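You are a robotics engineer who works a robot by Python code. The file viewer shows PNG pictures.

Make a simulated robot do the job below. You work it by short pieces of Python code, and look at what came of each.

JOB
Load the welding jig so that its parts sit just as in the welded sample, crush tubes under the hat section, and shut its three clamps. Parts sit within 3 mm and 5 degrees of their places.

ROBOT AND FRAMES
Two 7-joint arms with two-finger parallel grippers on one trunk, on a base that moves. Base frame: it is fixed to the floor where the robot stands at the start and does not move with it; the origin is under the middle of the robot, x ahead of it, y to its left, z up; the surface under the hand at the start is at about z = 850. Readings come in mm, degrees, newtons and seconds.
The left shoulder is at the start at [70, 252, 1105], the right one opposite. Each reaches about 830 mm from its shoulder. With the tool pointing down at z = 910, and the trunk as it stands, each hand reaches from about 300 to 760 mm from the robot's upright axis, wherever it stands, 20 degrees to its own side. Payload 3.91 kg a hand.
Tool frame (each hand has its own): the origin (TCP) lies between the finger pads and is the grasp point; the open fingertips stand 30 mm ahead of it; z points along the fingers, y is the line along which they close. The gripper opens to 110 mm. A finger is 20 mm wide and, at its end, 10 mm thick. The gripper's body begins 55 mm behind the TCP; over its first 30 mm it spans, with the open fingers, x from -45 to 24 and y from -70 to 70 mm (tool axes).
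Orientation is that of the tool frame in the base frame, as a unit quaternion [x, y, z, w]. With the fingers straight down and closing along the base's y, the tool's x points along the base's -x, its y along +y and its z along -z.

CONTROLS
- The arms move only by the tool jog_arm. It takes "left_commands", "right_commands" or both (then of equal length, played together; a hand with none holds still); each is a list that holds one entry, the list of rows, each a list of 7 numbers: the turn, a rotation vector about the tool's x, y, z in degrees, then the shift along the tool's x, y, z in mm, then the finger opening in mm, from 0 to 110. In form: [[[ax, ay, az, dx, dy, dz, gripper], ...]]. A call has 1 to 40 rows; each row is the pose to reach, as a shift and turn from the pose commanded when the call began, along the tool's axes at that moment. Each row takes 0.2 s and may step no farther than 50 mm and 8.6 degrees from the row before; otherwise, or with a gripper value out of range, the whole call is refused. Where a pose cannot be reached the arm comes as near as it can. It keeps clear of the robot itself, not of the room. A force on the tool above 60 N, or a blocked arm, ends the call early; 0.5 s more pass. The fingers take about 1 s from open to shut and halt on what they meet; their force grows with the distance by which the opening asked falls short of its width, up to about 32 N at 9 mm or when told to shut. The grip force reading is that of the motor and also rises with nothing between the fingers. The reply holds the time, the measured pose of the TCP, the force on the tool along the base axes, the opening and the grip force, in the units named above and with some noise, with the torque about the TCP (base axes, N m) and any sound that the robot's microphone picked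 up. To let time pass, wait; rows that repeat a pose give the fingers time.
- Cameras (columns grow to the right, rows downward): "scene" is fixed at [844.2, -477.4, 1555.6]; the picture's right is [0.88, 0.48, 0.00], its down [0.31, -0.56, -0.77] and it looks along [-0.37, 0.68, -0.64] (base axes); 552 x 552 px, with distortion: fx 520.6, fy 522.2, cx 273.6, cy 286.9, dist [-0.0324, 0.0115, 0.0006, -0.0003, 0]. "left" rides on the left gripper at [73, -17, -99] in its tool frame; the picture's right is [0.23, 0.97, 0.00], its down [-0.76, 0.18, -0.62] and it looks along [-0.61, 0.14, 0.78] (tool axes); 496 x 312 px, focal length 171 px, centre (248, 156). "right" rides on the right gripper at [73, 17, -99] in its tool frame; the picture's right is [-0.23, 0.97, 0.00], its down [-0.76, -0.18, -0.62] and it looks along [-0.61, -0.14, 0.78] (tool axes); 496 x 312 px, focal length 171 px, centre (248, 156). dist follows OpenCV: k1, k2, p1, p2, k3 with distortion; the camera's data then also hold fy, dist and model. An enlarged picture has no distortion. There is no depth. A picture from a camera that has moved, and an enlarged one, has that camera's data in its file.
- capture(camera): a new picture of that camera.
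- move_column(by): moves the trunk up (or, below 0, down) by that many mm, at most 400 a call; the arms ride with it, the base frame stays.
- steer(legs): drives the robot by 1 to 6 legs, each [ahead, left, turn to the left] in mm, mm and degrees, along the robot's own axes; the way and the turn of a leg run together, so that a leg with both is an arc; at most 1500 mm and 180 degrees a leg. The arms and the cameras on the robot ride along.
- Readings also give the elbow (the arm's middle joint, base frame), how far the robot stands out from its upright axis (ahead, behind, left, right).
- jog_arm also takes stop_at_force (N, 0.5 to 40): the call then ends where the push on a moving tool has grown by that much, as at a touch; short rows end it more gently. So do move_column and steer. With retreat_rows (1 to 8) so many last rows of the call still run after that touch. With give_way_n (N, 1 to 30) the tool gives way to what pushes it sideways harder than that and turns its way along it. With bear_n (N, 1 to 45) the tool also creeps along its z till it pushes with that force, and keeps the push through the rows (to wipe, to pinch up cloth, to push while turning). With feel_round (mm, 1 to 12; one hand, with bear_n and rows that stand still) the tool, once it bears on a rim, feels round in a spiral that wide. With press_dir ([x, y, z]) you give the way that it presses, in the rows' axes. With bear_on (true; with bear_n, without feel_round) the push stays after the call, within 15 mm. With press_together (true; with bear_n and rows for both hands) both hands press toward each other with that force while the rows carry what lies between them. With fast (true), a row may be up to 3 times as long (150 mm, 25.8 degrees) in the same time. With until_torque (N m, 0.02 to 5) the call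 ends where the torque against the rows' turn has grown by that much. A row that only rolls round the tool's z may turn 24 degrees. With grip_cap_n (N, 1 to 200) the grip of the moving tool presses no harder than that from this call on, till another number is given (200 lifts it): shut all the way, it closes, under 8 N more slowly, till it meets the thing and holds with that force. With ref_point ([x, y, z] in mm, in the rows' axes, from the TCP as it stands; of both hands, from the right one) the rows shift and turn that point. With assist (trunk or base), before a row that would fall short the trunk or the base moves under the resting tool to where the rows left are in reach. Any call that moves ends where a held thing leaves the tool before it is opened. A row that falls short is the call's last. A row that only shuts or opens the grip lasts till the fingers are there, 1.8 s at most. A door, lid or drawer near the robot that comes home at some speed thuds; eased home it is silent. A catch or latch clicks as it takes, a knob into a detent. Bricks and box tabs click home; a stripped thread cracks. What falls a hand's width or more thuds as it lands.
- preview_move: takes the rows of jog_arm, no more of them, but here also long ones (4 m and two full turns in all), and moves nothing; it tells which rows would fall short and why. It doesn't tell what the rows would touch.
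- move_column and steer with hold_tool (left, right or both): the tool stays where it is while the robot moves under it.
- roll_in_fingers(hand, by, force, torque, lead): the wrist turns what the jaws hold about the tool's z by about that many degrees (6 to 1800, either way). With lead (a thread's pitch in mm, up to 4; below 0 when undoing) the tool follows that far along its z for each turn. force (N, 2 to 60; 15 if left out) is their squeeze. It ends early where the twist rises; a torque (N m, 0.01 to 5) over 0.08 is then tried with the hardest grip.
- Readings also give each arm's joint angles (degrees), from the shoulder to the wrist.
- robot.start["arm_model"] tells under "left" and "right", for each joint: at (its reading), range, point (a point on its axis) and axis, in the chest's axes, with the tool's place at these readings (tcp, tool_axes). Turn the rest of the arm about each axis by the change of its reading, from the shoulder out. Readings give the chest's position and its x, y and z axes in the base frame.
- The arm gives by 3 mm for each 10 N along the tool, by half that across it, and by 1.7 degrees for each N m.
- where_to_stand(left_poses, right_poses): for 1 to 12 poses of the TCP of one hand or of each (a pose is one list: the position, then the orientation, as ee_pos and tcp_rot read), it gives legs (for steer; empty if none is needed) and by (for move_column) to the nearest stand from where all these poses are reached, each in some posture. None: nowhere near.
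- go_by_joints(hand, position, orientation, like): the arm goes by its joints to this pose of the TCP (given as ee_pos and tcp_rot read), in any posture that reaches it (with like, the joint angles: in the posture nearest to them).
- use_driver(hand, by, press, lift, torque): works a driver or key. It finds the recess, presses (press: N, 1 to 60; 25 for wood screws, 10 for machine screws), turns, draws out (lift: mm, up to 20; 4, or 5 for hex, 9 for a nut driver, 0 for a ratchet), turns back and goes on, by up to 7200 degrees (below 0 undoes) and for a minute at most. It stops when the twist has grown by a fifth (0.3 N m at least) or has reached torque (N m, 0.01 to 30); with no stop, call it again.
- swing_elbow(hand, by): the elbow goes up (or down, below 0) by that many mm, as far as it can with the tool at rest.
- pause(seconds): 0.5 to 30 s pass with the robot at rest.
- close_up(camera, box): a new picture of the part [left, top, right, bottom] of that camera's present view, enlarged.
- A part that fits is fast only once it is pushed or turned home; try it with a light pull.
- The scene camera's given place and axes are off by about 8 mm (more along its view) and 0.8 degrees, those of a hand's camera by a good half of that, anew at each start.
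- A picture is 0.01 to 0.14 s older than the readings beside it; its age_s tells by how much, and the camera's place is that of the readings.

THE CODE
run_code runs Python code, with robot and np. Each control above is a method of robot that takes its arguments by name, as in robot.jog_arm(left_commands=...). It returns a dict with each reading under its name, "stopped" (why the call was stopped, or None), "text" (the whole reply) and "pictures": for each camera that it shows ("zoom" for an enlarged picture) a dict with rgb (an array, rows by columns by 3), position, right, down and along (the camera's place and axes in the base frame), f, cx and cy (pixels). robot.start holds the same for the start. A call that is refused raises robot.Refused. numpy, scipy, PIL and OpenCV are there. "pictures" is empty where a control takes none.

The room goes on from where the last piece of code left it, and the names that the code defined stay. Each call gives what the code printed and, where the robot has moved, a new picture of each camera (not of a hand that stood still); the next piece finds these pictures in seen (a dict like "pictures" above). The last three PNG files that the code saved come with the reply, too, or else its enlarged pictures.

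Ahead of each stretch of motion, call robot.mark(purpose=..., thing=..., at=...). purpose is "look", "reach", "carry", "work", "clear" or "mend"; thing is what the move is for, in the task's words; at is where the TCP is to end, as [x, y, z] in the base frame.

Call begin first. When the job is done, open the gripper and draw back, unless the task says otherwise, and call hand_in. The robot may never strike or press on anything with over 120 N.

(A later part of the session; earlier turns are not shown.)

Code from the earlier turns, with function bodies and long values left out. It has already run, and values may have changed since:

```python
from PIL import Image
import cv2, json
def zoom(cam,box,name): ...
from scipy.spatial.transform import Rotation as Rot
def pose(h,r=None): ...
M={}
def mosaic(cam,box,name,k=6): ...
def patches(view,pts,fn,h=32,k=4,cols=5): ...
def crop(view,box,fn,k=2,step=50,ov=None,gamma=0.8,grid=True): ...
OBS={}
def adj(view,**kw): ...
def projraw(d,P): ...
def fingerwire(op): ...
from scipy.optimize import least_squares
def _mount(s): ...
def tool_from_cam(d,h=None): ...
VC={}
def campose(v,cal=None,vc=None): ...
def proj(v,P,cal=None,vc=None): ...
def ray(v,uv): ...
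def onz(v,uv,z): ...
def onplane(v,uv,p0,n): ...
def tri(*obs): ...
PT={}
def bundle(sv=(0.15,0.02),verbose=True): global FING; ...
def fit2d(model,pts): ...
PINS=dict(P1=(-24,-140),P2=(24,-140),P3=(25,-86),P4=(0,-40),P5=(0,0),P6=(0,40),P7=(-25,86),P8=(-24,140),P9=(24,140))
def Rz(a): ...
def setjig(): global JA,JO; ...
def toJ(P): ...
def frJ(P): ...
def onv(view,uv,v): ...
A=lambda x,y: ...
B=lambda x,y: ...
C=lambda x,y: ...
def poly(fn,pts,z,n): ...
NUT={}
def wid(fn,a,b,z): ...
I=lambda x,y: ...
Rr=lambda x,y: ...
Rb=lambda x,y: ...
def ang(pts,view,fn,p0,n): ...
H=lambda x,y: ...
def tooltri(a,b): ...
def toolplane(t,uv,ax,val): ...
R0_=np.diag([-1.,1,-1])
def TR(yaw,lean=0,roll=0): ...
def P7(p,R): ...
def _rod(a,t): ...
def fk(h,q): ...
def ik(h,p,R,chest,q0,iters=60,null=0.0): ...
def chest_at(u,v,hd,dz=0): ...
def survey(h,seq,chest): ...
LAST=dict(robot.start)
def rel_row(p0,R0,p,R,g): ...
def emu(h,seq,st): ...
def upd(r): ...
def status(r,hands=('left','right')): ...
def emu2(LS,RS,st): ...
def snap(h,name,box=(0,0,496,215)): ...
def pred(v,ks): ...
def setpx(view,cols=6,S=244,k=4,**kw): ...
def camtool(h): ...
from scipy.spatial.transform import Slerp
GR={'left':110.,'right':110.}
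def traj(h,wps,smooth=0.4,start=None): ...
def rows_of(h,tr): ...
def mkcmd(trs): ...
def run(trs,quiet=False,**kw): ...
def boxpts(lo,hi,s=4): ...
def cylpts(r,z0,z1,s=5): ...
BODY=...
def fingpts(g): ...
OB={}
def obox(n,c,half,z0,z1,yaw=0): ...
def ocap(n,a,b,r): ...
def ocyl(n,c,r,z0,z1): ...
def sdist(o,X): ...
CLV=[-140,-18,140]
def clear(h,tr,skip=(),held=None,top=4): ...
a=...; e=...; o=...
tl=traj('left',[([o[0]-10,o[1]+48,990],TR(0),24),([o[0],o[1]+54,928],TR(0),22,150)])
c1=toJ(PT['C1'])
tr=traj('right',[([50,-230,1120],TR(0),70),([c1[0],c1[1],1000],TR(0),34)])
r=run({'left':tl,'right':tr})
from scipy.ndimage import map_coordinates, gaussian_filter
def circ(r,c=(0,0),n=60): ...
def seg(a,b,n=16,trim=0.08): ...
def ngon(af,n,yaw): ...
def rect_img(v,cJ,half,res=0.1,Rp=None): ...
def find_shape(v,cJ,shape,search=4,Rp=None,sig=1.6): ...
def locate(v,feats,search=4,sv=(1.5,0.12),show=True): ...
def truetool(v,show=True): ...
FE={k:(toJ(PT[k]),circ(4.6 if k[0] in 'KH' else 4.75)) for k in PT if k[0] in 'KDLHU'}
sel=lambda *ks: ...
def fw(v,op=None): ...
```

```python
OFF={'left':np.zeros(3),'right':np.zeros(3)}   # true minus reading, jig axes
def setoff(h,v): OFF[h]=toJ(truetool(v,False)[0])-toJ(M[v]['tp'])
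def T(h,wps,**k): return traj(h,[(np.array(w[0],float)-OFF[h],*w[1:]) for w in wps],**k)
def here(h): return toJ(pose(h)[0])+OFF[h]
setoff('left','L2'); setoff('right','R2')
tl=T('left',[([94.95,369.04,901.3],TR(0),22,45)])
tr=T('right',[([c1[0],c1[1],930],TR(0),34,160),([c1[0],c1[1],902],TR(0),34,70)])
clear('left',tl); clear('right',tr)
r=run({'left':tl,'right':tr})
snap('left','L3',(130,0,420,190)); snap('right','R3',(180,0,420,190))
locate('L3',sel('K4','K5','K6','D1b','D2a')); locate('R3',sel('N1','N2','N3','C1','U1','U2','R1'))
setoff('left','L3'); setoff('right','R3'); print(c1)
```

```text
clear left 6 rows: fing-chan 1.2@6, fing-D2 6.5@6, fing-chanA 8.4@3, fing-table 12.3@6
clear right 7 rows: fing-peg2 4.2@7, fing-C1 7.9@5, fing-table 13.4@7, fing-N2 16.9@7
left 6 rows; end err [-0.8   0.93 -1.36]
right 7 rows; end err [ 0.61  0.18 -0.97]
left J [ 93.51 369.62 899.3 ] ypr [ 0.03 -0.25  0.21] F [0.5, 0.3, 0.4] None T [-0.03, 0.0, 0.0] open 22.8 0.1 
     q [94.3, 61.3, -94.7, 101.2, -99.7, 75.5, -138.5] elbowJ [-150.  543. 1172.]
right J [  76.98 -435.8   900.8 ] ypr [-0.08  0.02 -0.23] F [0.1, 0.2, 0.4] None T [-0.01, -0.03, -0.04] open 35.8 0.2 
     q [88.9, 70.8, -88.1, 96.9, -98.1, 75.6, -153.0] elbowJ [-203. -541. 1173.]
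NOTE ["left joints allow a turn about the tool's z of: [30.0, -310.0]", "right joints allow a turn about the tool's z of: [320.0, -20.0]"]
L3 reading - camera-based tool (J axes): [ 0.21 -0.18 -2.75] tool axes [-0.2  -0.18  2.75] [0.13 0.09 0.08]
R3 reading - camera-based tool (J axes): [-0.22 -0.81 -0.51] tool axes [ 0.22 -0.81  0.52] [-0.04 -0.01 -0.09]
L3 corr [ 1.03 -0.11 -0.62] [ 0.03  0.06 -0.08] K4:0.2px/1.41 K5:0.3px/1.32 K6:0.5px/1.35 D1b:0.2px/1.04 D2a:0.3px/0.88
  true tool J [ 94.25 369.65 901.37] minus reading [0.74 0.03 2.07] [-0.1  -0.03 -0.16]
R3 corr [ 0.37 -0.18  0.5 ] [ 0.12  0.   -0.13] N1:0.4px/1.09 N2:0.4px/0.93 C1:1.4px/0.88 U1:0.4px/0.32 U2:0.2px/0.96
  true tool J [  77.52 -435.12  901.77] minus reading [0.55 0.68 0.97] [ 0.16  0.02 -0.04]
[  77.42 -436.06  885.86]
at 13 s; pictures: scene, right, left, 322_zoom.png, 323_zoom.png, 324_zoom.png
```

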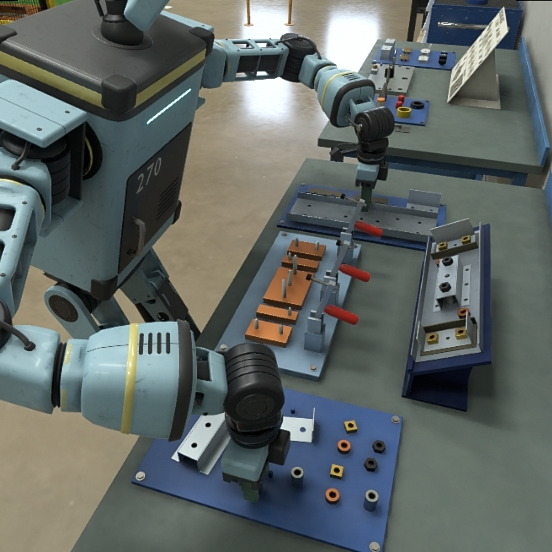

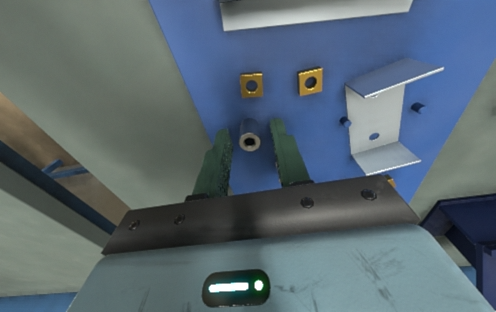

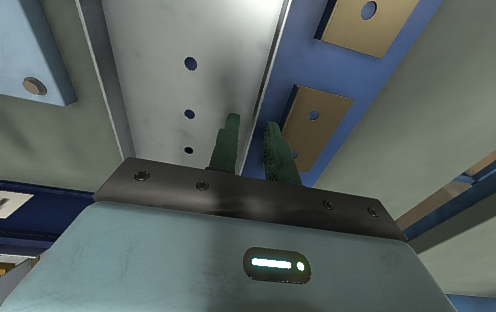

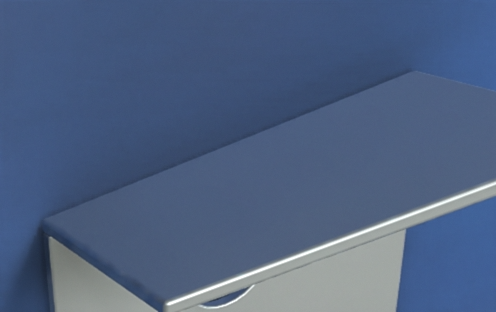

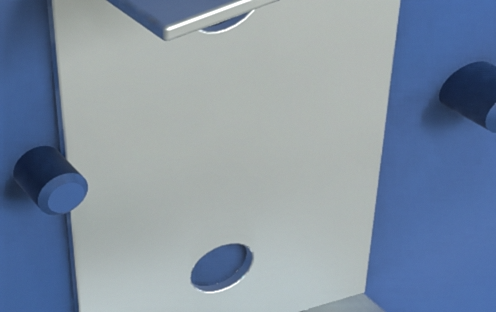

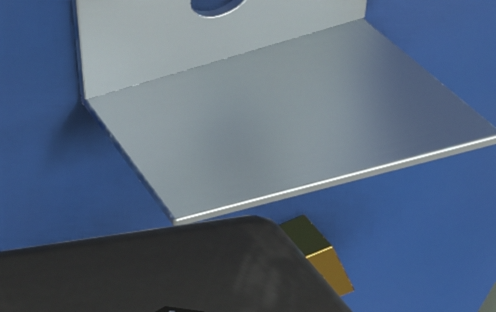

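```python
EST={'left':truetool('L3',False),'right':truetool('R3',False)}
def rpose(h): return np.array(LAST[h+'_ee_pos'],float), Rot.from_quat(LAST[h+'_tcp_rot']).as_matrix()
def pose(h): return EST[h]
def here(h): return toJ(EST[h][0])
def ypr(R): return Rot.from_matrix(Rz(JA).T@R@R0_).as_euler('ZYX',degrees=True)
def snap(h,name,box=(0,0,496,215)):
    d,_=mosaic(h,list(box),name); d['tp'],d['tR']=EST[h]; d['open']=LAST[h+'_opening']; return d
def status(r,hands=('left','right')):
    if r.get('stopped'): print('STOPPED:',r['stopped'])
    for h in hands:
        p,R=rpose(h)
        print(h,'est',here(h),'read',toJ(p),'F',r.get(h+'_mean force') or LAST[h+'_contact_force'],'T',LAST[h+'_ft_torque'],'open',LAST[h+'_opening'],LAST[h+'_finger_force'],'q',np.round(LAST[h+'_joint angles']).astype(int),'elb',np.round(toJ(LAST[h+'_elbow'])).astype(int))
    known=('time_s','left_','right_','trunk travel','robot x','stands out','chest','left joints allow','right joints allow')
    ex=[l for l in r['text'].split('\n') if not l.startswith(known)]
    if ex: print('NOTE',ex)
BIAS=np.array([0.6,0.1,0.6])
def run(trs,quiet=False,**kw):
    cmd=mkcmd(trs)
    pv=robot.preview_move(**cmd)['text']
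    if 'every row is in reach' not in pv: raise RuntimeError(pv)
    r=upd(robot.jog_arm(**cmd,**kw))
    for h,t in trs.items():
        GR[h]=t[-1][2]; EST[h]=(t[-1][0],t[-1][1])
        if r.get('stopped') or np.linalg.norm(rpose(h)[0]-t[-1][0])>5:
            EST[h]=((rpose(h)[0]+camtool(h)[0])/2+Rz(JA)@BIAS,Rot.from_matrix([rpose(h)[1],camtool(h)[1]]).mean().as_matrix()); print('(estimate reset from readings)')
    if not quiet or r.get('stopped'): status(r,list(trs))
    return r
def grip(h,g,n=1,**kw): return run({h:[(*EST[h],g)]*n},**kw)
def fix(h,v): EST[h]=truetool(v,False)
def blank(): Image.new('RGB',(8,8)).save('z.png')
r=grip('left',0,3)
robot.mark(purpose='carry',thing='channel',at=frJ([-54,0,914]).tolist())
p=here('left')
t=traj('left',[(p+[0,0,25],TR(0),0,30)]); r=run({'left':t+[t[-1]]*2})
snap('left','L4',(0,0,420,190)); mosaic('scene',[270,150,460,260],'S4')
locate('L4',sel('D1b','D2a','D2b')); fix('left','L4')
crop('S4',(0,0,1140,660),'a.png',k=1.2,grid=False)
```

```text
left est [ 94.25 369.65 901.37] read [ 93.46 369.32 899.3 ] F [-0.21, -0.38, 0.02] T [-0.05, -0.02, 0.05] open 1.8 32.6 q [  94   61  -95  101 -100   75 -138] elb [-150  543 1172]
left est [ 94.25 369.65 926.37] read [ 93.39 370.05 924.4 ] F [-0.49, 0.49, -7.89] T [0.41, 0.09, 0.01] open 1.8 31.8 q [  96   62  -93  103  -98   79 -138] elb [-149  543 1178]
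L4 corr [ 0.57  0.03 -1.37] [-0.01  0.01 -0.04] D1b:0.1px/1.04 D2a:0.2px/0.87 D2b:0.1px/0.77
  true tool J [ 94.26 369.99 925.55] minus reading [ 0.01  0.34 -0.82] [0.23 0.12 0.37]
at 17 s; pictures: scene, left, a.png
```

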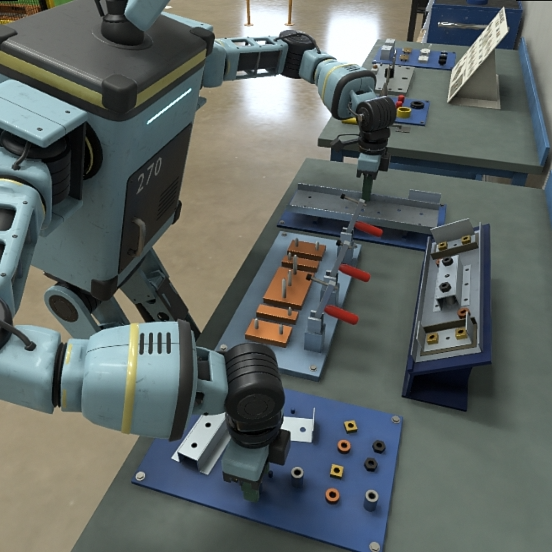

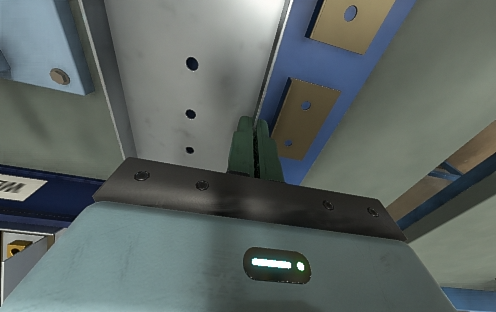

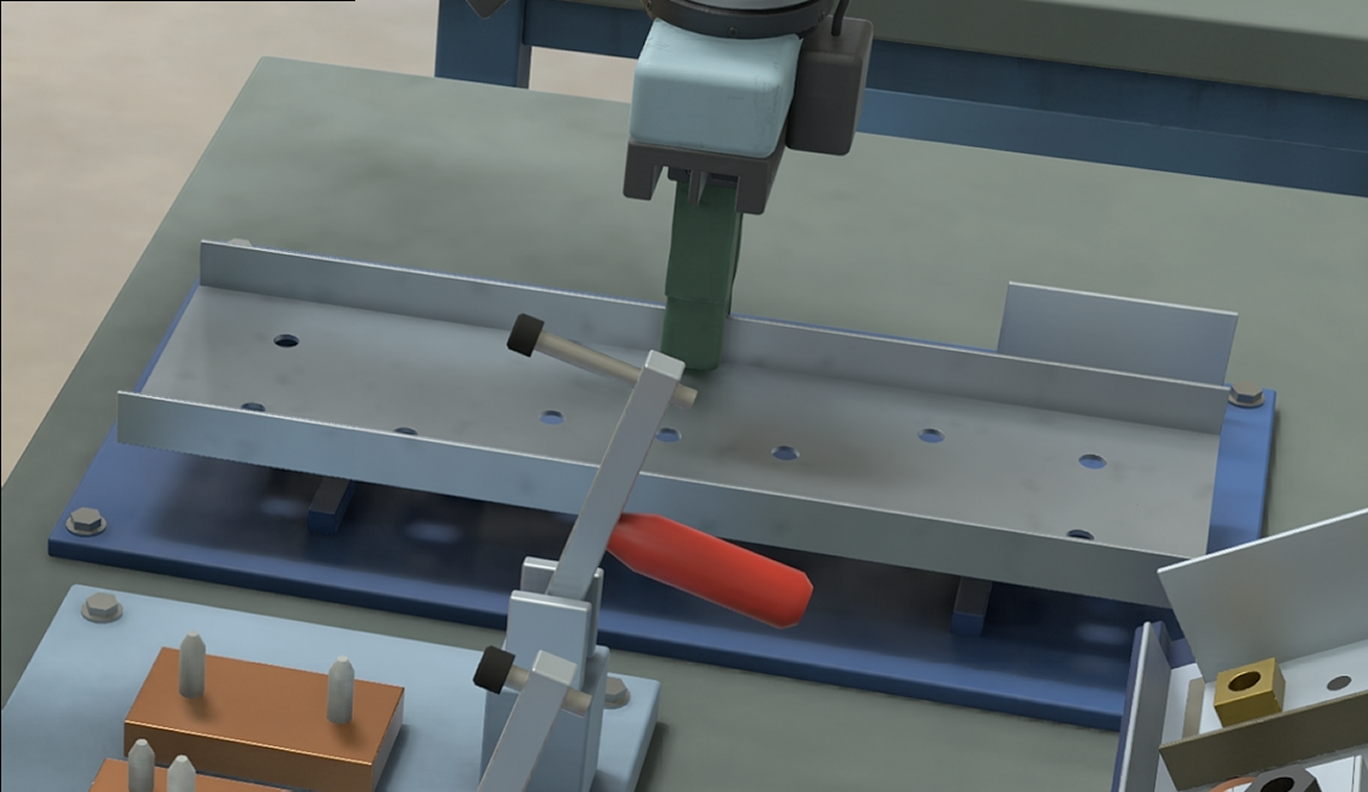

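```python
def fitpart(feats,pJ,RJ,views,search=3.5,sig=(3,3),show=True,thr=0.3):
    "feats: name->(local centre, shape); pose in jig frame; views: view->names"
    pJ=np.array(pJ,float); x=np.zeros(6); mk=lambda x:(pJ+x[:3],Rot.from_rotvec(np.radians(x[3:])).as_matrix()@RJ)
    sg=np.repeat(sig,3) if len(sig)==2 else np.array(sig)
    for it in range(2):
        p,R=mk(x); obs=[]
        for v,ks in views.items():
            for k in ks:
                c,sh=feats[k]; cJ=p+R@np.array(c,float); uv=proj(v,frJ(cJ))[0]; Hh,Ww=M[v]['rgb'].shape[:2]
                if not(15<uv[0]<Ww-15 and 15<uv[1]<Hh-15): continue
                q,s=find_shape(v,cJ,sh,search if it==0 else 1.2,R)
                if s>thr: obs.append((v,k,np.array(c,float),proj(v,frJ(q))[0],s))
        def e(x):
            p,R=mk(x); return np.array([proj(v,frJ(p+R@c))[0]-uv for v,k,c,uv,s in obs])
        f=lambda x:np.r_[e(x).ravel()/0.7,x/sg]
        x=least_squares(f,x,loss='soft_l1',f_scale=2).x; x=least_squares(f,x,loss='cauchy',f_scale=2).x
    p,R=mk(x)
    if show: print('part',p,Rot.from_matrix(R).as_euler('ZYX',degrees=True),' '.join(f'{o[0]}.{o[1]}:{np.linalg.norm(z):.1f}/{o[4]:.2f}' for o,z in zip(obs,e(x))))
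    return p,R
CH={k:((*PINS[k],0),circ(4.6)) for k in PINS}   # origin: top of web, jig orientation
pc,Rc=fitpart(CH,[95,315.6,892.5],Rz(-90),{'S4':['P1','P4','P6','P7','P8'],'L4':['P4','P5','P6']})
def inhand(h,pJ,RJ): p,R=EST[h]; return R.T@(frJ(pJ)-p),R.T@Rz(JA)@RJ
def toolfor(G,pJ,RJ): R=Rz(JA)@RJ@G[1].T; return toJ(frJ(pJ)-R@G[0]),R
def partof(h,G): p,R=EST[h]; return toJ(p+R@G[0]),Rz(JA).T@R@G[1]
G=inhand('left',pc,Rc); print(G[0])
for k in ('chan','chanA','chanB'): OB.pop(k,None)
obox('torso',(-340,10),(110,200),800,1300); obox('rail1',(-10,315),(5,50),858,867.5); obox('rail2',(200,315),(5,50),858,867.5)
held=boxpts((-55,-180,-2),(55,180,18),8)@G[1].T+G[0]
W=[([90,315,935],-90,120),([55,285,955],-70,160),([20,225,958],-45,160),([-10,130,958],-15,160),([-10,50,955],-2,160),([0,0,940],0,100)]
t=traj('left',[(*toolfor(G,w[0],Rz(w[1])),0,w[2]) for w in W],smooth=0.6)
clear('left',t,held=held,top=7); print(robot.preview_move(**mkcmd({'left':t}))['text']); blank()
```

```text
part [ 95.1  316.19 893.26] [-89.64   0.36  -0.34] S4.P1:0.0/0.80 S4.P4:0.8/0.38 S4.P6:0.2/0.43 S4.P7:0.5/0.47 S4.P8:0.4/0.61 L4.P4:0.3/1.42 L4.P5:0.1/1.30 L4.P6:0.1/1.17
[ -0.55 -53.93  32.07]
clear left 20 rows: held-P6 9.4@20, held-P4 9.4@20, held-P5 19.4@20, held-cheek2 20.2@12, held-cheek0 21.0@20, held-cheek1 21.0@20, fing-D2 27.3@1
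every row is in reach
at 17 s; pictures: scene, z.png
```

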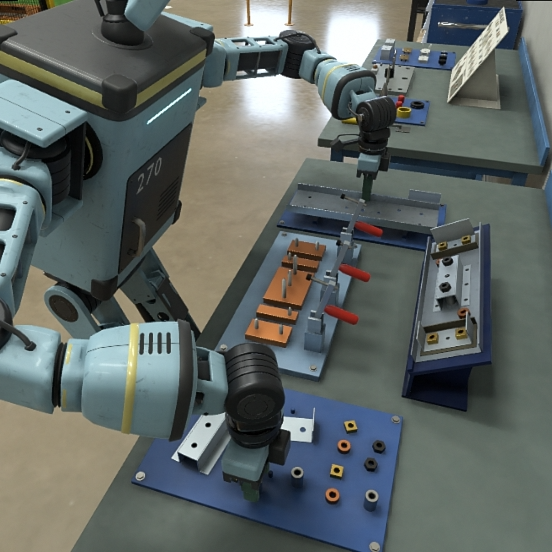

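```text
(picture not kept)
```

```python
r=run({'left':t})
snap('left','L5',(0,0,496,200)); mosaic('scene',[205,205,375,365],'S5')
for k in PINS: FE[k]=(toJ(PT[k]),circ(1.65))
def ov_circ(v,cJ,r,R=np.eye(3)):
    a=np.linspace(0,2*np.pi,33); return proj(v,frJ(np.array(cJ)+np.c_[r*np.cos(a),r*np.sin(a),0*a]@R.T))
def ov_poly(v,pts,pJ=np.zeros(3),R=np.eye(3)): return proj(v,frJ(pJ+np.array(pts,float)@R.T))
def rectp(a,b,z): return [(-a,-b,z),(a,-b,z),(a,b,z),(-a,b,z),(-a,-b,z)]
pc,Rc=partof('left',G)
crop('S5',(0,0,1020,960),'a.png',k=1,grid=False,ov=[ov_circ('S5',pc+Rc@np.array(CH[k][0]),4.6) for k in CH])
crop('L5',(0,0,2976,1200),'b.png',k=0.45,grid=False,ov=[ov_circ('L5',pc+Rc@np.array(CH[k][0]),4.6) for k in ('P4','P5','P6','P7')]+[ov_poly('L5',[(-80,-60,866.3),(-80,205,866.3)]),ov_poly('L5',[(-134,-60,850.3),(-134,205,850.3)])])
```

```text
left est [-54.    -0.69 971.95] read [-53.88  -0.29 974.5 ] F [-0.3, -0.1, -8.0] T [-0.09, 0.45, 0.0] open 1.8 31.8 q [ 98  12 -91 117 -99  91  15] elb [  -4  305 1162]
at 21 s; pictures: scene, left, a.png, b.png
```

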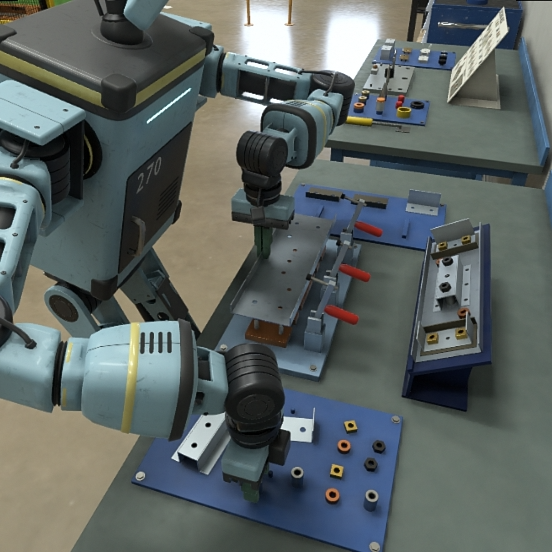

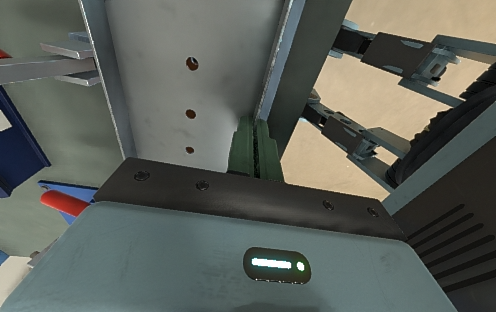

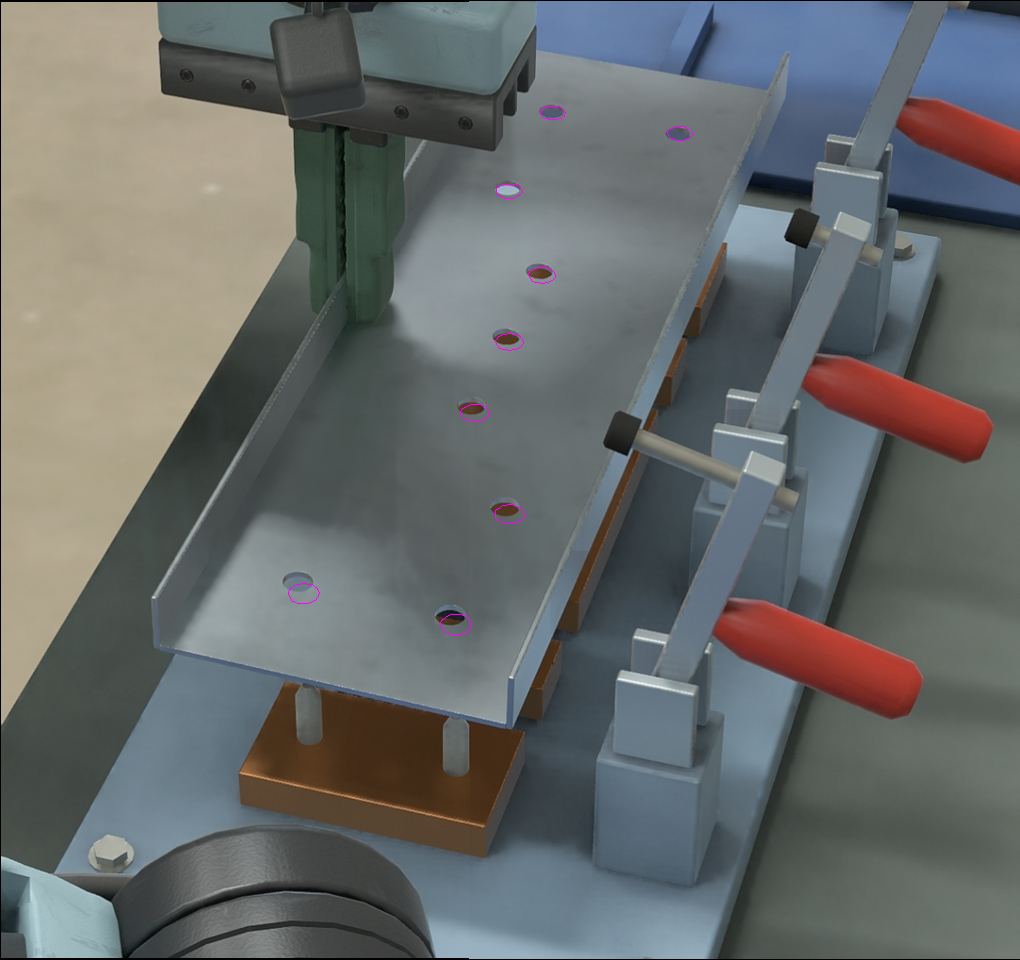

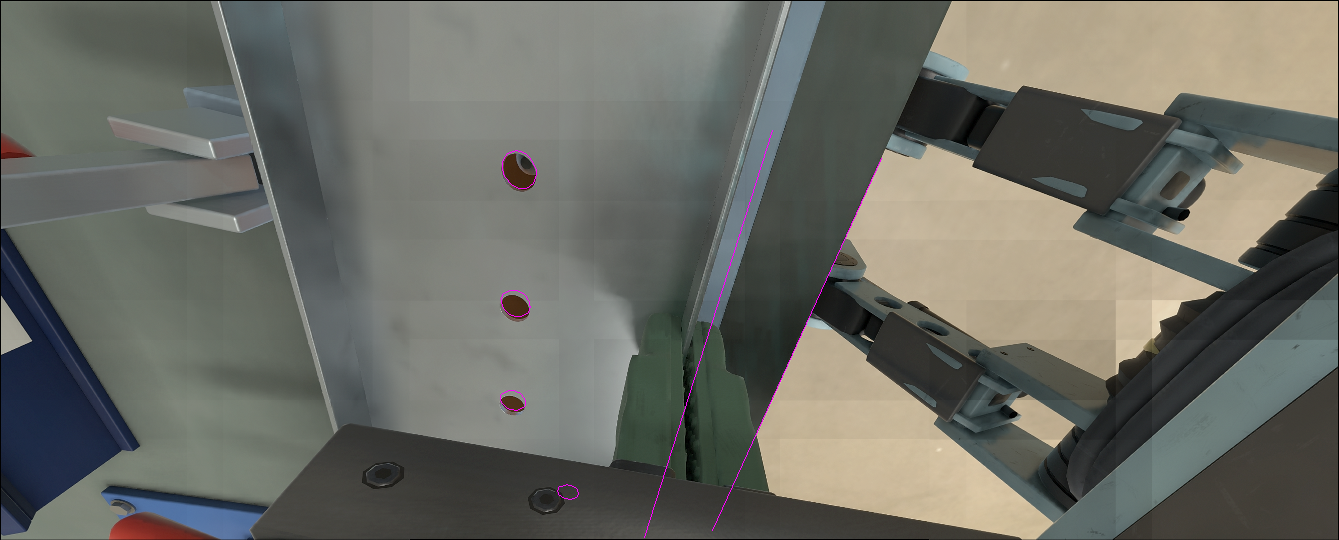

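```python
pa,Ra=fitpart(CH,pc+[-.5,0,2],Rot.from_euler('ZYX',[-.3,.5,-.8],degrees=True).as_matrix(),{'S5':list(CH)},search=3)
pb,Rb2=fitpart(CH,pa,Ra,{'S5':list(CH),'L5':['P4','P5','P6']},search=3)
truetool('L5')
patches('S5',{k:tuple(proj('S5',frJ(pb+Rb2@np.array(CH[k][0])))[0]) for k in CH},'a.png',h=20,k=4,cols=9)
crop('L5',(1050,290,1270,470),'b.png',k=3,grid=False,ov=[ov_circ('L5',[0,-40,928.6],1.7),ov_circ('L5',[0,-40,923.5],4),ov_circ('L5',[0,-40,880],4),ov_circ('L5',pb+Rb2@np.array(CH['P4'][0]),4.6)])
```

```text
part [ -1.11  -0.1  942.04] [-0.25  0.83 -0.79] S5.P1:0.2/0.68 S5.P2:0.0/0.66 S5.P3:0.0/0.55 S5.P4:0.5/0.49 S5.P5:0.2/0.73 S5.P6:0.1/0.79 S5.P7:0.2/0.54 S5.P8:0.2/0.55 S5.P9:0.2/0.49
part [ -1.03  -0.04 942.11] [-0.26  0.84 -0.78] S5.P1:0.5/0.67 S5.P2:0.4/0.66 S5.P3:0.3/0.55 S5.P4:0.1/0.49 S5.P5:0.6/0.73 S5.P6:0.5/0.79 S5.P7:0.4/0.54 S5.P8:0.3/0.55 S5.P9:0.7/0.49 L5.P4:5.4/1.10 L5.P5:6.0/1.19 L5.P6:7.1/0.98
  true tool J [-54.51  -0.56 976.28] minus reading [-0.51  0.13  4.33] [-0.38  0.43 -0.23]
at 21 s; pictures: a.png, b.png
```

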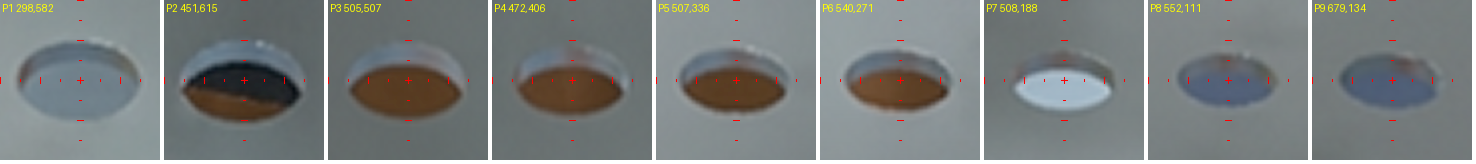

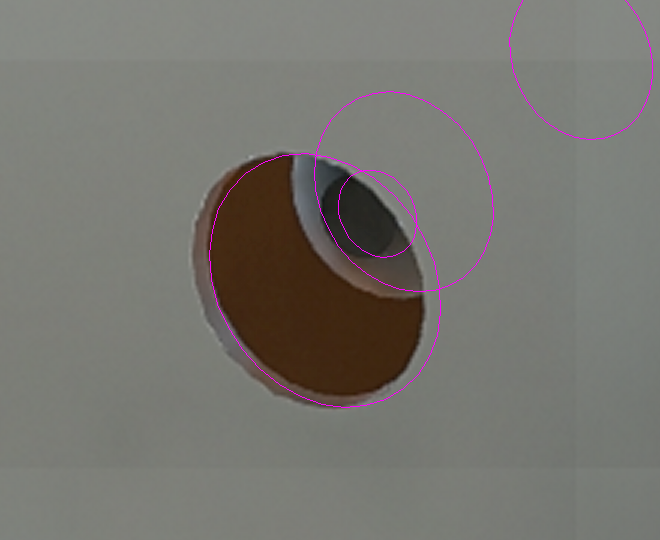

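```python
locate('L5',{k:(pa+Ra@np.array(CH[k][0]),circ(4.6)) for k in ('P4','P5','P6')},search=2.5); fix('left','L5')
G=inhand('left',pa,Ra)
t=traj('left',[(*toolfor(G,[0,0,933],np.eye(3)),0,18),(*toolfor(G,[0,0,881.5],np.eye(3)),0,22)])
r=run({'left':t},stop_at_force=7)
print(partof('left',G)[0])
mosaic('scene',[205,215,375,380],'S6')
pa,Ra=fitpart(CH,partof('left',G)[0],np.eye(3),{'S6':list(CH)},search=3)
crop('S6',(0,0,1020,990),'a.png',k=1,grid=False)
```

```text
L5 corr [-0.25  0.34 -2.06] [-0.03  0.01  0.02] P4:0.0px/1.09 P5:0.2px/1.18 P6:0.3px/0.98
  true tool J [-54.8   -0.28 974.19] minus reading [-0.8   0.4   2.24] [-0.41  0.44 -0.21]
left est [-54.14  -0.85 912.86] read [-54.95  -1.12 912.6 ] F [-0.1, 0.5, -7.4] T [-0.29, 0.38, -0.05] open 1.8 31.9 q [  93   11  -98  114 -108   87   15] elb [ -11  300 1132]
[ -0.    0.  881.5]
part [ -0.15   0.66 882.43] [ 0.21 -0.31  0.1 ] S6.P1:0.1/0.45 S6.P2:0.1/0.44 S6.P3:0.0/0.38 S6.P4:0.1/0.37 S6.P5:0.2/0.60 S6.P6:0.1/0.62 S6.P7:0.1/0.43 S6.P8:0.1/0.56 S6.P9:0.1/0.52
at 25 s; pictures: scene, left, a.png
```

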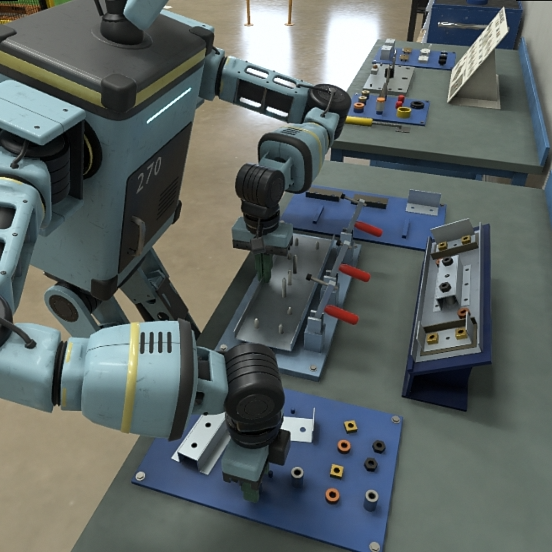

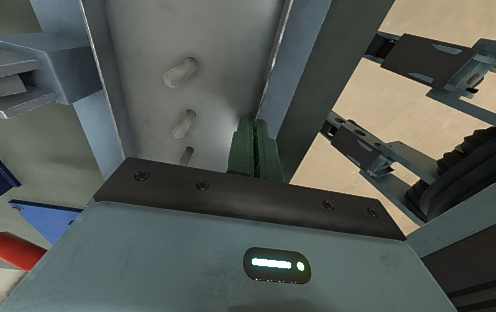

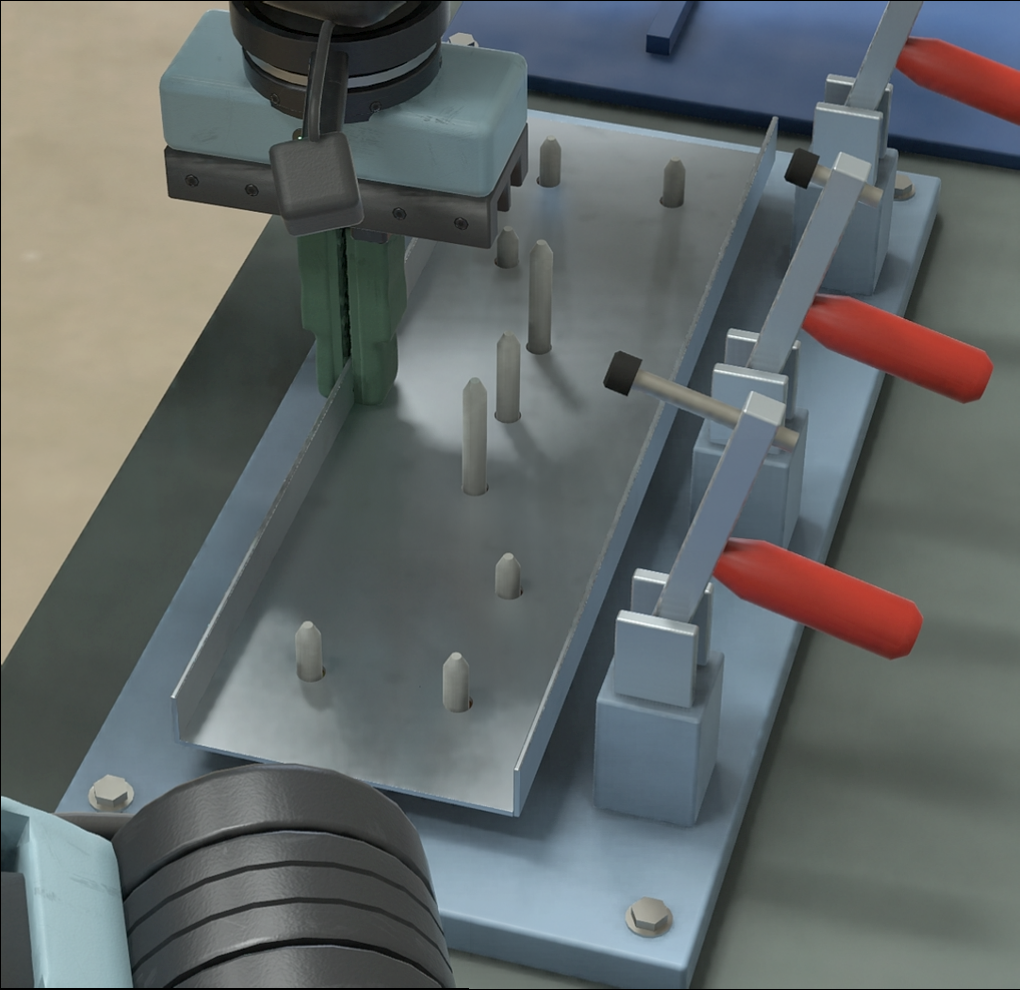

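```python
obox('chan',(0,0),(55,180),880,882.3); obox('chanA',(-54,0),(1,180),880,900.3); obox('chanB',(54,0),(1,180),880,900.3)
DB={'a':((-24,0,0),circ(4.75)),'b':((24,0,0),circ(4.75))}   # origin: top of plate between holes; lip at local y=-27
def flatpose(a,b):
    A_,B_=toJ(PT[a]),toJ(PT[b]); return (A_+B_)/2,np.degrees(np.arctan2(*(B_-A_)[[1,0]]))
for k in ('D1','D2','L'): print(k,flatpose(k+'a',k+'b'))
robot.mark(purpose='clear',thing='channel',at=frJ(here('left')+[0,0,70]).tolist())
r=grip('left',20)
c,a=flatpose('D2a','D2b'); gp=c+Rz(a)@[0,-27,32.3]
p=here('left')
t=traj('left',[(p+[0,0,62],EST['left'][1],20,140),([-45,200,1000],TR(120),20),([gp[0]-15,gp[1]-15,965],TR(172),20),(gp+[0,0,22],TR(180+a),20,130)])
assert clear('left',t)>1
robot.mark(purpose='reach',thing='first doubler plate',at=frJ(gp).tolist())
r=run({'left':t})
snap('left','L7',(0,0,496,190)); locate('L7',sel('D1a','D1b','D2a','D2b'),search=5); fix('left','L7'); print(gp); blank()
```

```text
D1 (array([-24.99, 425.15, 860.52]), np.float64(-0.09634291987127841))
D2 (array([ 98.79, 424.03, 860.51]), np.float64(-0.02192302056874054))
L (array([234.99, 422.47, 860.51]), np.float64(-0.05330260803414043))
left est [-54.14  -0.85 912.86] read [-53.9   -0.39 912.8 ] F [0.03, 0.2, -1.93] T [0.01, 0.0, -0.01] open 19.9 0.0 q [  93   11  -98  114 -107   87   15] elb [  -8  299 1132]
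clear left 18 rows: fing-chan 2.9@1, fing-blocks 5.0@1, fing-chanA 8.9@1, fing-D2 13.7@18
left est [ 98.78 397.03 914.81] read [ 99.4  397.52 915.5 ] F [-0.1, -0.4, -0.6] T [0.02, 0.0, -0.04] open 19.9 0.0 q [ 92  64 -89  99 -99  78  37] elb [-163  547 1170]
L7 corr [-0.65 -0.8  -0.3 ] [-0.01  0.    0.05] D2a:0.4px/0.62 D2b:0.3px/0.81
  true tool J [ 99.26 398.39 916.37] minus reading [0.48 1.35 1.55] [ 0.24 -0.21  0.25]
[ 98.78 397.03 892.81]
at 29 s; pictures: scene, left, z.png
```

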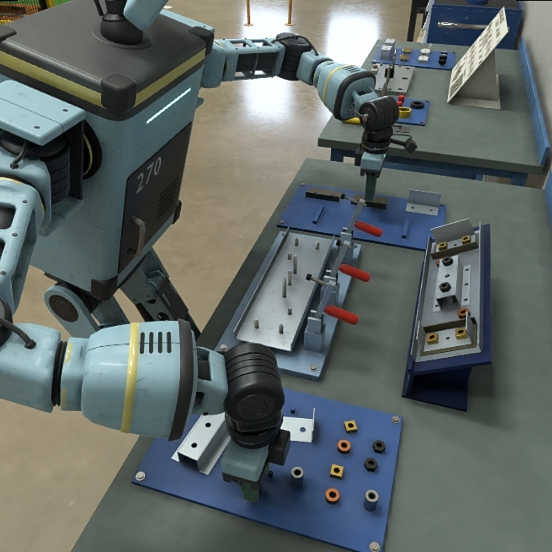

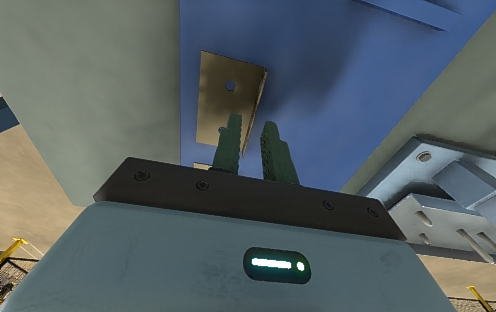

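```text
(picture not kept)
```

```python
t=traj('left',[(gp,TR(180+a),20,45)]); run({'left':t},quiet=True)
r=grip('left',0,2); assert 0.5<LAST['left_opening']<4
G=inhand('left',c,Rz(a)); OB.pop('D2')
DPTS=np.r_[boxpts((-46,-28,-2),(46,28,0),5),boxpts((-46,-28,0),(46,-26,14),5)]
held=DPTS@G[1].T+G[0]
pe,Re=toolfor(G,[0,-140,913],Rz(180))
t=traj('left',[(gp+[0,0,35],TR(180+a),0,100),([30,340,975],TR(135),0),([-25,200,985],TR(65),0),([-15,0,985],TR(5),0),(pe+[0,0,35],Re,0),(pe,Re,0,80)])
assert clear('left',t,held=held,top=6)>3
robot.mark(purpose='carry',thing='first doubler plate',at=frJ(pe-[0,0,29]).tolist())
r=run({'left':t})
snap('left','L8',(100,0,420,190)); mosaic('scene',[225,275,320,365],'S8')
crop('L8',(200,0,1600,1100),'a.png',k=0.6,grid=False); crop('S8',(0,0,570,540),'b.png',k=1,grid=False)
```

```text
left est [ 98.78 397.03 892.81] read [ 98.6  395.93 891.7 ] F [-0.18, -0.25, 0.1] T [0.05, 0.0, 0.0] open 1.1 31.9 q [  90   63  -90   98 -100   75   36] elb [-159  547 1160]
clear left 31 rows: fing-table 6.1@1, held-P1 8.3@31, held-P2 8.3@31, held-chanA 12.8@31, held-chanB 12.8@31, body-spin0 19.6@31
left est [  -0.  -113.   945.3] read [  -2.92 -114.75  946.  ] F [-0.6, 0.6, -1.8] T [0.06, 0.0, 0.02] open 1.1 31.9 q [ 98  -8 -94  86 -99  86 -86] elb [  -9  193 1160]
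at 38 s; pictures: scene, left, a.png, b.png
```

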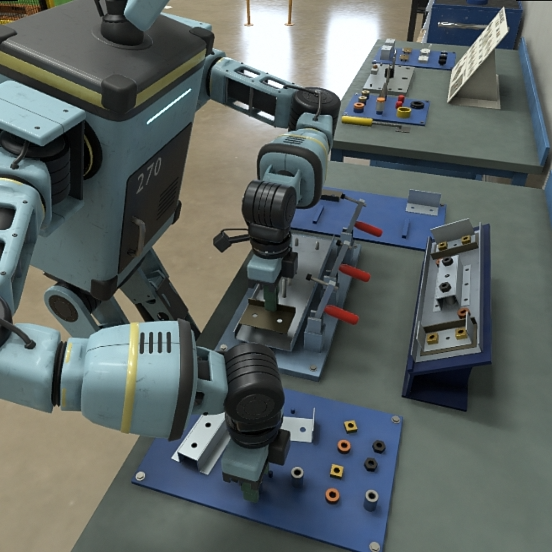

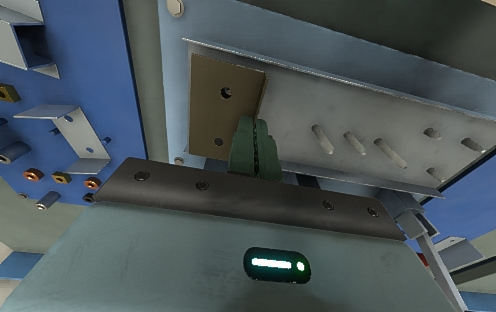

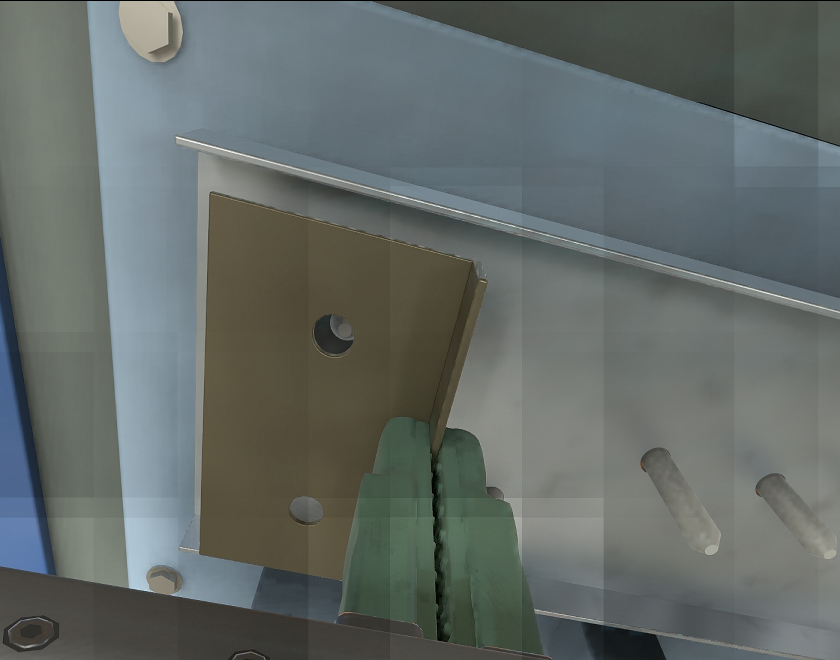

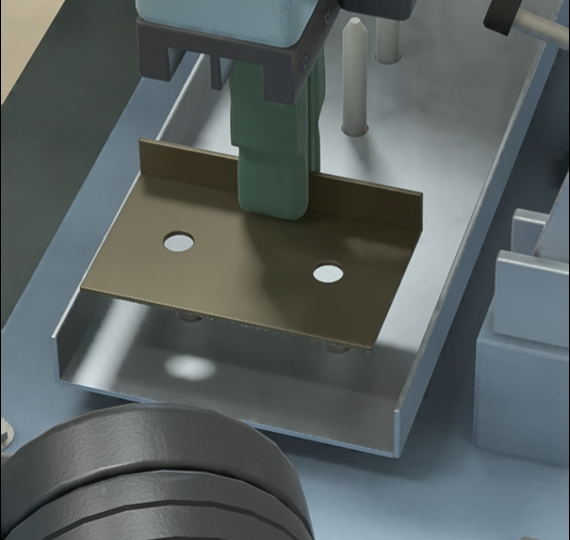

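```python
for k in ('Ja','Jb','Jc','T1a','T1b','T1c','T1d','T2a','T2b','T2c'):
    if k=='Ja':
        best=max(((find_shape('S0',toJ(PT[k]),ngon(af,6,y),0.6)[1],af,y) for af in (9.6,10,10.4,10.8,11.2) for y in range(0,60,10))); print(best)
    FE[k]=(toJ(PT[k]),ngon(best[1],6,best[2]))
FE['Jd']=(toJ(PT['Jd']),FE['Ja'][1])
for k in PINS: FE[k]=(toJ(PT[k]),circ(1.7))
locate('L8',sel('Ja','Jb','P1','P4','P5','P6'),search=3); fix('left','L8')
DB['c1']=((46,28,0),np.r_[seg((0,0),(-14,0),20),seg((0,0),(0,-14),20)]); DB['c2']=((-46,28,0),np.r_[seg((0,0),(14,0),20),seg((0,0),(0,-14),20)])
pc,Rc=partof('left',G); print(pc)
pa,Ra=fitpart(DB,pc,Rc,{'S8':['a','b','c1','c2'],'L8':['a','b','c1','c2']},search=2.5)
pa,Ra=fitpart(DB,pc,Rc,{'S8':['a','b'],'L8':['a','b']},search=2.5,sig=(3,1)); blank()
```

```text
(np.float64(0.6880069044376365), 9.6, 30)
L8 corr [-0.13  0.79 -1.  ] [-0.07  0.05  0.07] Ja:0.5px/0.50 Jb:0.2px/0.65 P1:1.2px/0.48 P4:0.1px/0.78 P5:0.1px/0.64 P6:0.4px/0.55
  true tool J [  -1.93 -114.91  946.54] minus reading [-1.93 -1.91  1.24] [ 0.06 -0.02 -0.16]
[  -2.   -141.87  914.21]
part [  -2.   -141.87  913.71] [179.83   0.58  -0.55] S8.a:0.8/0.87 S8.b:0.2/0.90 S8.c1:0.9/1.03 S8.c2:2.8/0.93 L8.a:0.7/0.63 L8.b:0.9/0.56 L8.c1:0.8/1.14 L8.c2:0.6/1.03
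part [  -1.96 -141.97  913.71] [179.8    0.35  -0.06] S8.a:0.3/0.88 S8.b:0.2/0.91 L8.a:0.2/0.64 L8.b:0.2/0.55
at 38 s; pictures: z.png
```

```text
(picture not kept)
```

```python
def insert(h,G,xy,Rg,z_align,z_seat,force=6,over=0.6):
    g=GR[h]
    t=traj(h,[(*toolfor(G,[*xy,z_align],Rg),g,18),(*toolfor(G,[*xy,z_seat-over],Rg),g,22)])
    r=run({h:t},stop_at_force=force); print('part est',partof(h,G)[0]); return r
G=inhand('left',pa,Ra)
r=insert('left',G,(0,-140),Rz(180),907,884.3)
snap('left','L9',(100,0,420,190)); mosaic('scene',[225,275,320,365],'S9')
locate('L9',sel('Ja','Jb','P1','P2','P4','P5','P6'),search=3); fix('left','L9')
pa,Ra=fitpart(DB,*partof('left',G),{'S9':['a','b','c1'],'L9':['a','b','c1','c2']},search=2,sig=(3,1))
crop('S9',(0,100,570,540),'a.png',k=1,grid=False)
```

```text
left est [   0.13 -112.9   916.5 ] read [  -1.14 -112.22  916.  ] F [1.7, -1.8, 0.5] T [-0.08, -0.01, 0.04] open 1.1 31.6 q [  96   -7  -97   85 -101   84  -86] elb [  -9  194 1147]
part est [  -0.  -140.   883.7]
L9 corr [-0.06  0.58 -0.75] [ 0.01 -0.01  0.13] P1:0.1px/0.85 P2:0.3px/0.93 P4:0.4px/0.78 P5:0.3px/0.69
  true tool J [  -0.7  -112.12  917.85] minus reading [-0.83  0.79  1.35] [-0.23 -0.38 -0.1 ]
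part [  -0.55 -139.31  885.12] [-179.91    0.5    -0.01] S9.a:0.2/0.37 S9.b:0.1/0.38 S9.c1:0.2/0.75 L9.a:0.4/0.36 L9.b:0.7/0.48 L9.c1:0.3/1.16 L9.c2:0.0/1.14
at 40 s; pictures: scene, left, a.png
```

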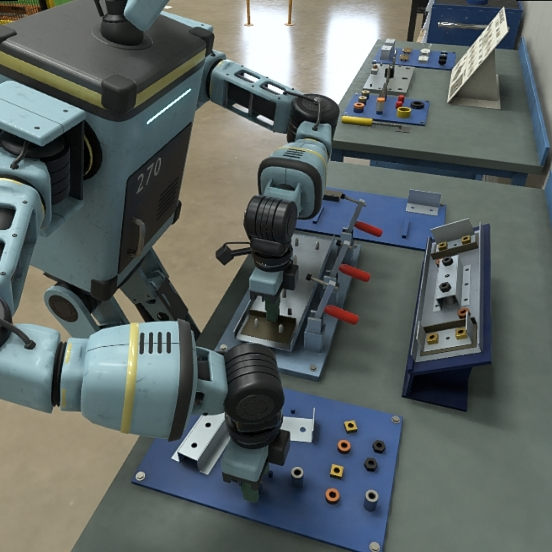

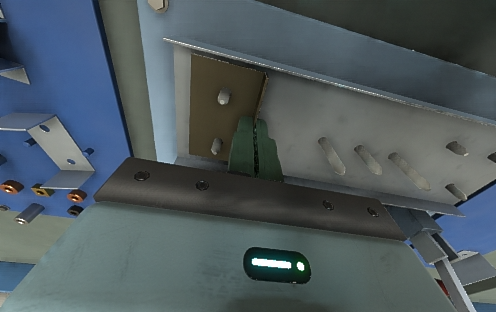

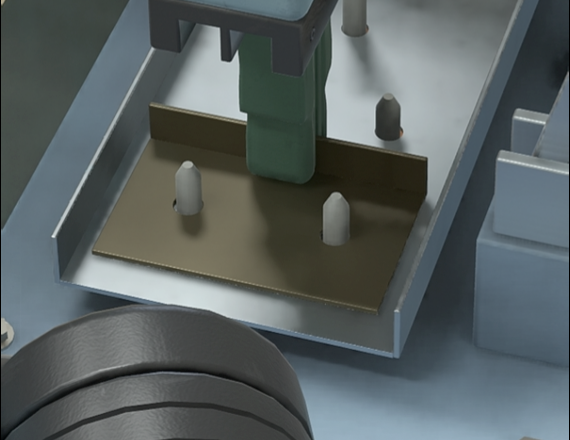

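```python
obox('DR',(0,-140),(46,28),882,884.4); obox('DRlip',(0,-113),(46,1),882,898.4)
robot.mark(purpose='clear',thing='first doubler plate',at=frJ(here('left')+[0,0,60]).tolist())
grip('left',20,quiet=True)
c,a=flatpose('D1a','D1b'); gp=c+Rz(a)@[0,-27,32.3]; p=here('left')
t=traj('left',[(p+[0,0,66],TR(0),20,140),([-20,150,990],TR(0),20),(gp+[0,-25,70],TR(0),20),(gp+[0,0,22],TR(a),20,130)])
assert clear('left',t)>1
robot.mark(purpose='reach',thing='second doubler plate',at=frJ(gp).tolist())
r=run({'left':t})
snap('left','L10',(60,0,420,190)); locate('L10',sel('D1a','D1b','T2a','T2b','Jd'),search=5); fix('left','L10')
assert np.linalg.norm(here('left')-gp-[0,0,22])<6
t=traj('left',[(gp,TR(a),20,45)]); run({'left':t},quiet=True)
r=grip('left',0,2); assert 0.5<LAST['left_opening']<4
G=inhand('left',c,Rz(a)); OB.pop('D1'); held=DPTS@G[1].T+G[0]
pe,Re=toolfor(G,[0,140,913],Rz(0))
t=traj('left',[(gp+[0,0,35],TR(a),0,100),([-20,330,965],TR(0),0),(pe+[0,25,22],Re,0),(pe,Re,0,80)])
assert clear('left',t,held=held,top=6)>3
robot.mark(purpose='carry',thing='second doubler plate',at=frJ(pe-[0,0,29]).tolist())
r=run({'left':t})
snap('left','L11',(60,0,420,190)); mosaic('scene',[270,205,362,297],'S11')
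locate('L11',sel('Jc','Jd','P3','P4','P5','P6','P7'),search=3); fix('left','L11')
pa,Ra=fitpart(DB,*partof('left',G),{'S11':['a','b','c1'],'L11':['a','b','c1','c2']},search=2.5,sig=(3,1))
crop('L11',(500,0,2100,1100),'a.png',k=0.5,grid=False); crop('S11',(0,0,550,400),'b.png',k=1,grid=False)
```

```text
clear left 18 rows: fing-DR 5.9@1, fing-chan 7.9@1, fing-DRlip 8.2@1, fing-blocks 10.0@1
left est [-25.03 398.15 914.82] read [-25.7  395.95 913.  ] F [-0.3, 0.3, 0.5] T [0.01, 0.0, 0.0] open 20.2 0.1 q [  92   81  -95  125 -104   75 -134] elb [-252  587 1188]
L10 corr [ 0.6  -1.31 -1.21] [0.   0.   0.05] D1a:0.3px/0.87 T2b:0.3px/0.80 Jd:0.1px/0.68
  true tool J [-25.23 398.33 914.05] minus reading [-0.2   0.18 -0.77] [0.2  0.08 0.03]
left est [-25.03 398.15 892.82] read [-24.41 397.45 892.3 ] F [-0.05, -0.39, -0.28] T [-0.02, -0.02, 0.02] open 1.0 31.7 q [  92   79 -100  123 -106   71 -133] elb [-241  590 1189]
clear left 13 rows: fing-table 6.0@1, held-P9 8.3@13, held-P8 8.3@13, held-chanA 12.8@13, held-chanB 12.8@13, body-spin2 17.1@11
left est [ -0.  113.  945.3] read [  1.49 113.14 944.6 ] F [0.1, 1.0, -0.5] T [-0.02, 0.0, 0.03] open 1.0 31.7 q [  98   32  -95  120 -102   85  -92] elb [ -35  417 1167]
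L11 corr [-0.08  0.11  0.85] [0.05 0.01 0.09] Jc:0.4px/0.68 Jd:0.8px/0.65 P5:0.5px/0.66 P6:0.2px/0.75 P7:0.2px/0.72
  true tool J [  1.57 113.15 947.41] minus reading [1.57 0.15 2.11] [-0.15  0.08  0.03]
part [  0.55 140.18 913.7 ] [-0.19 -0.26 -0.79] S11.a:0.4/0.74 S11.b:0.4/0.71 S11.c1:1.2/0.60 L11.a:0.6/0.61 L11.c1:0.5/0.69 L11.c2:1.0/1.15
at 50 s; pictures: scene, left, a.png, b.png
```

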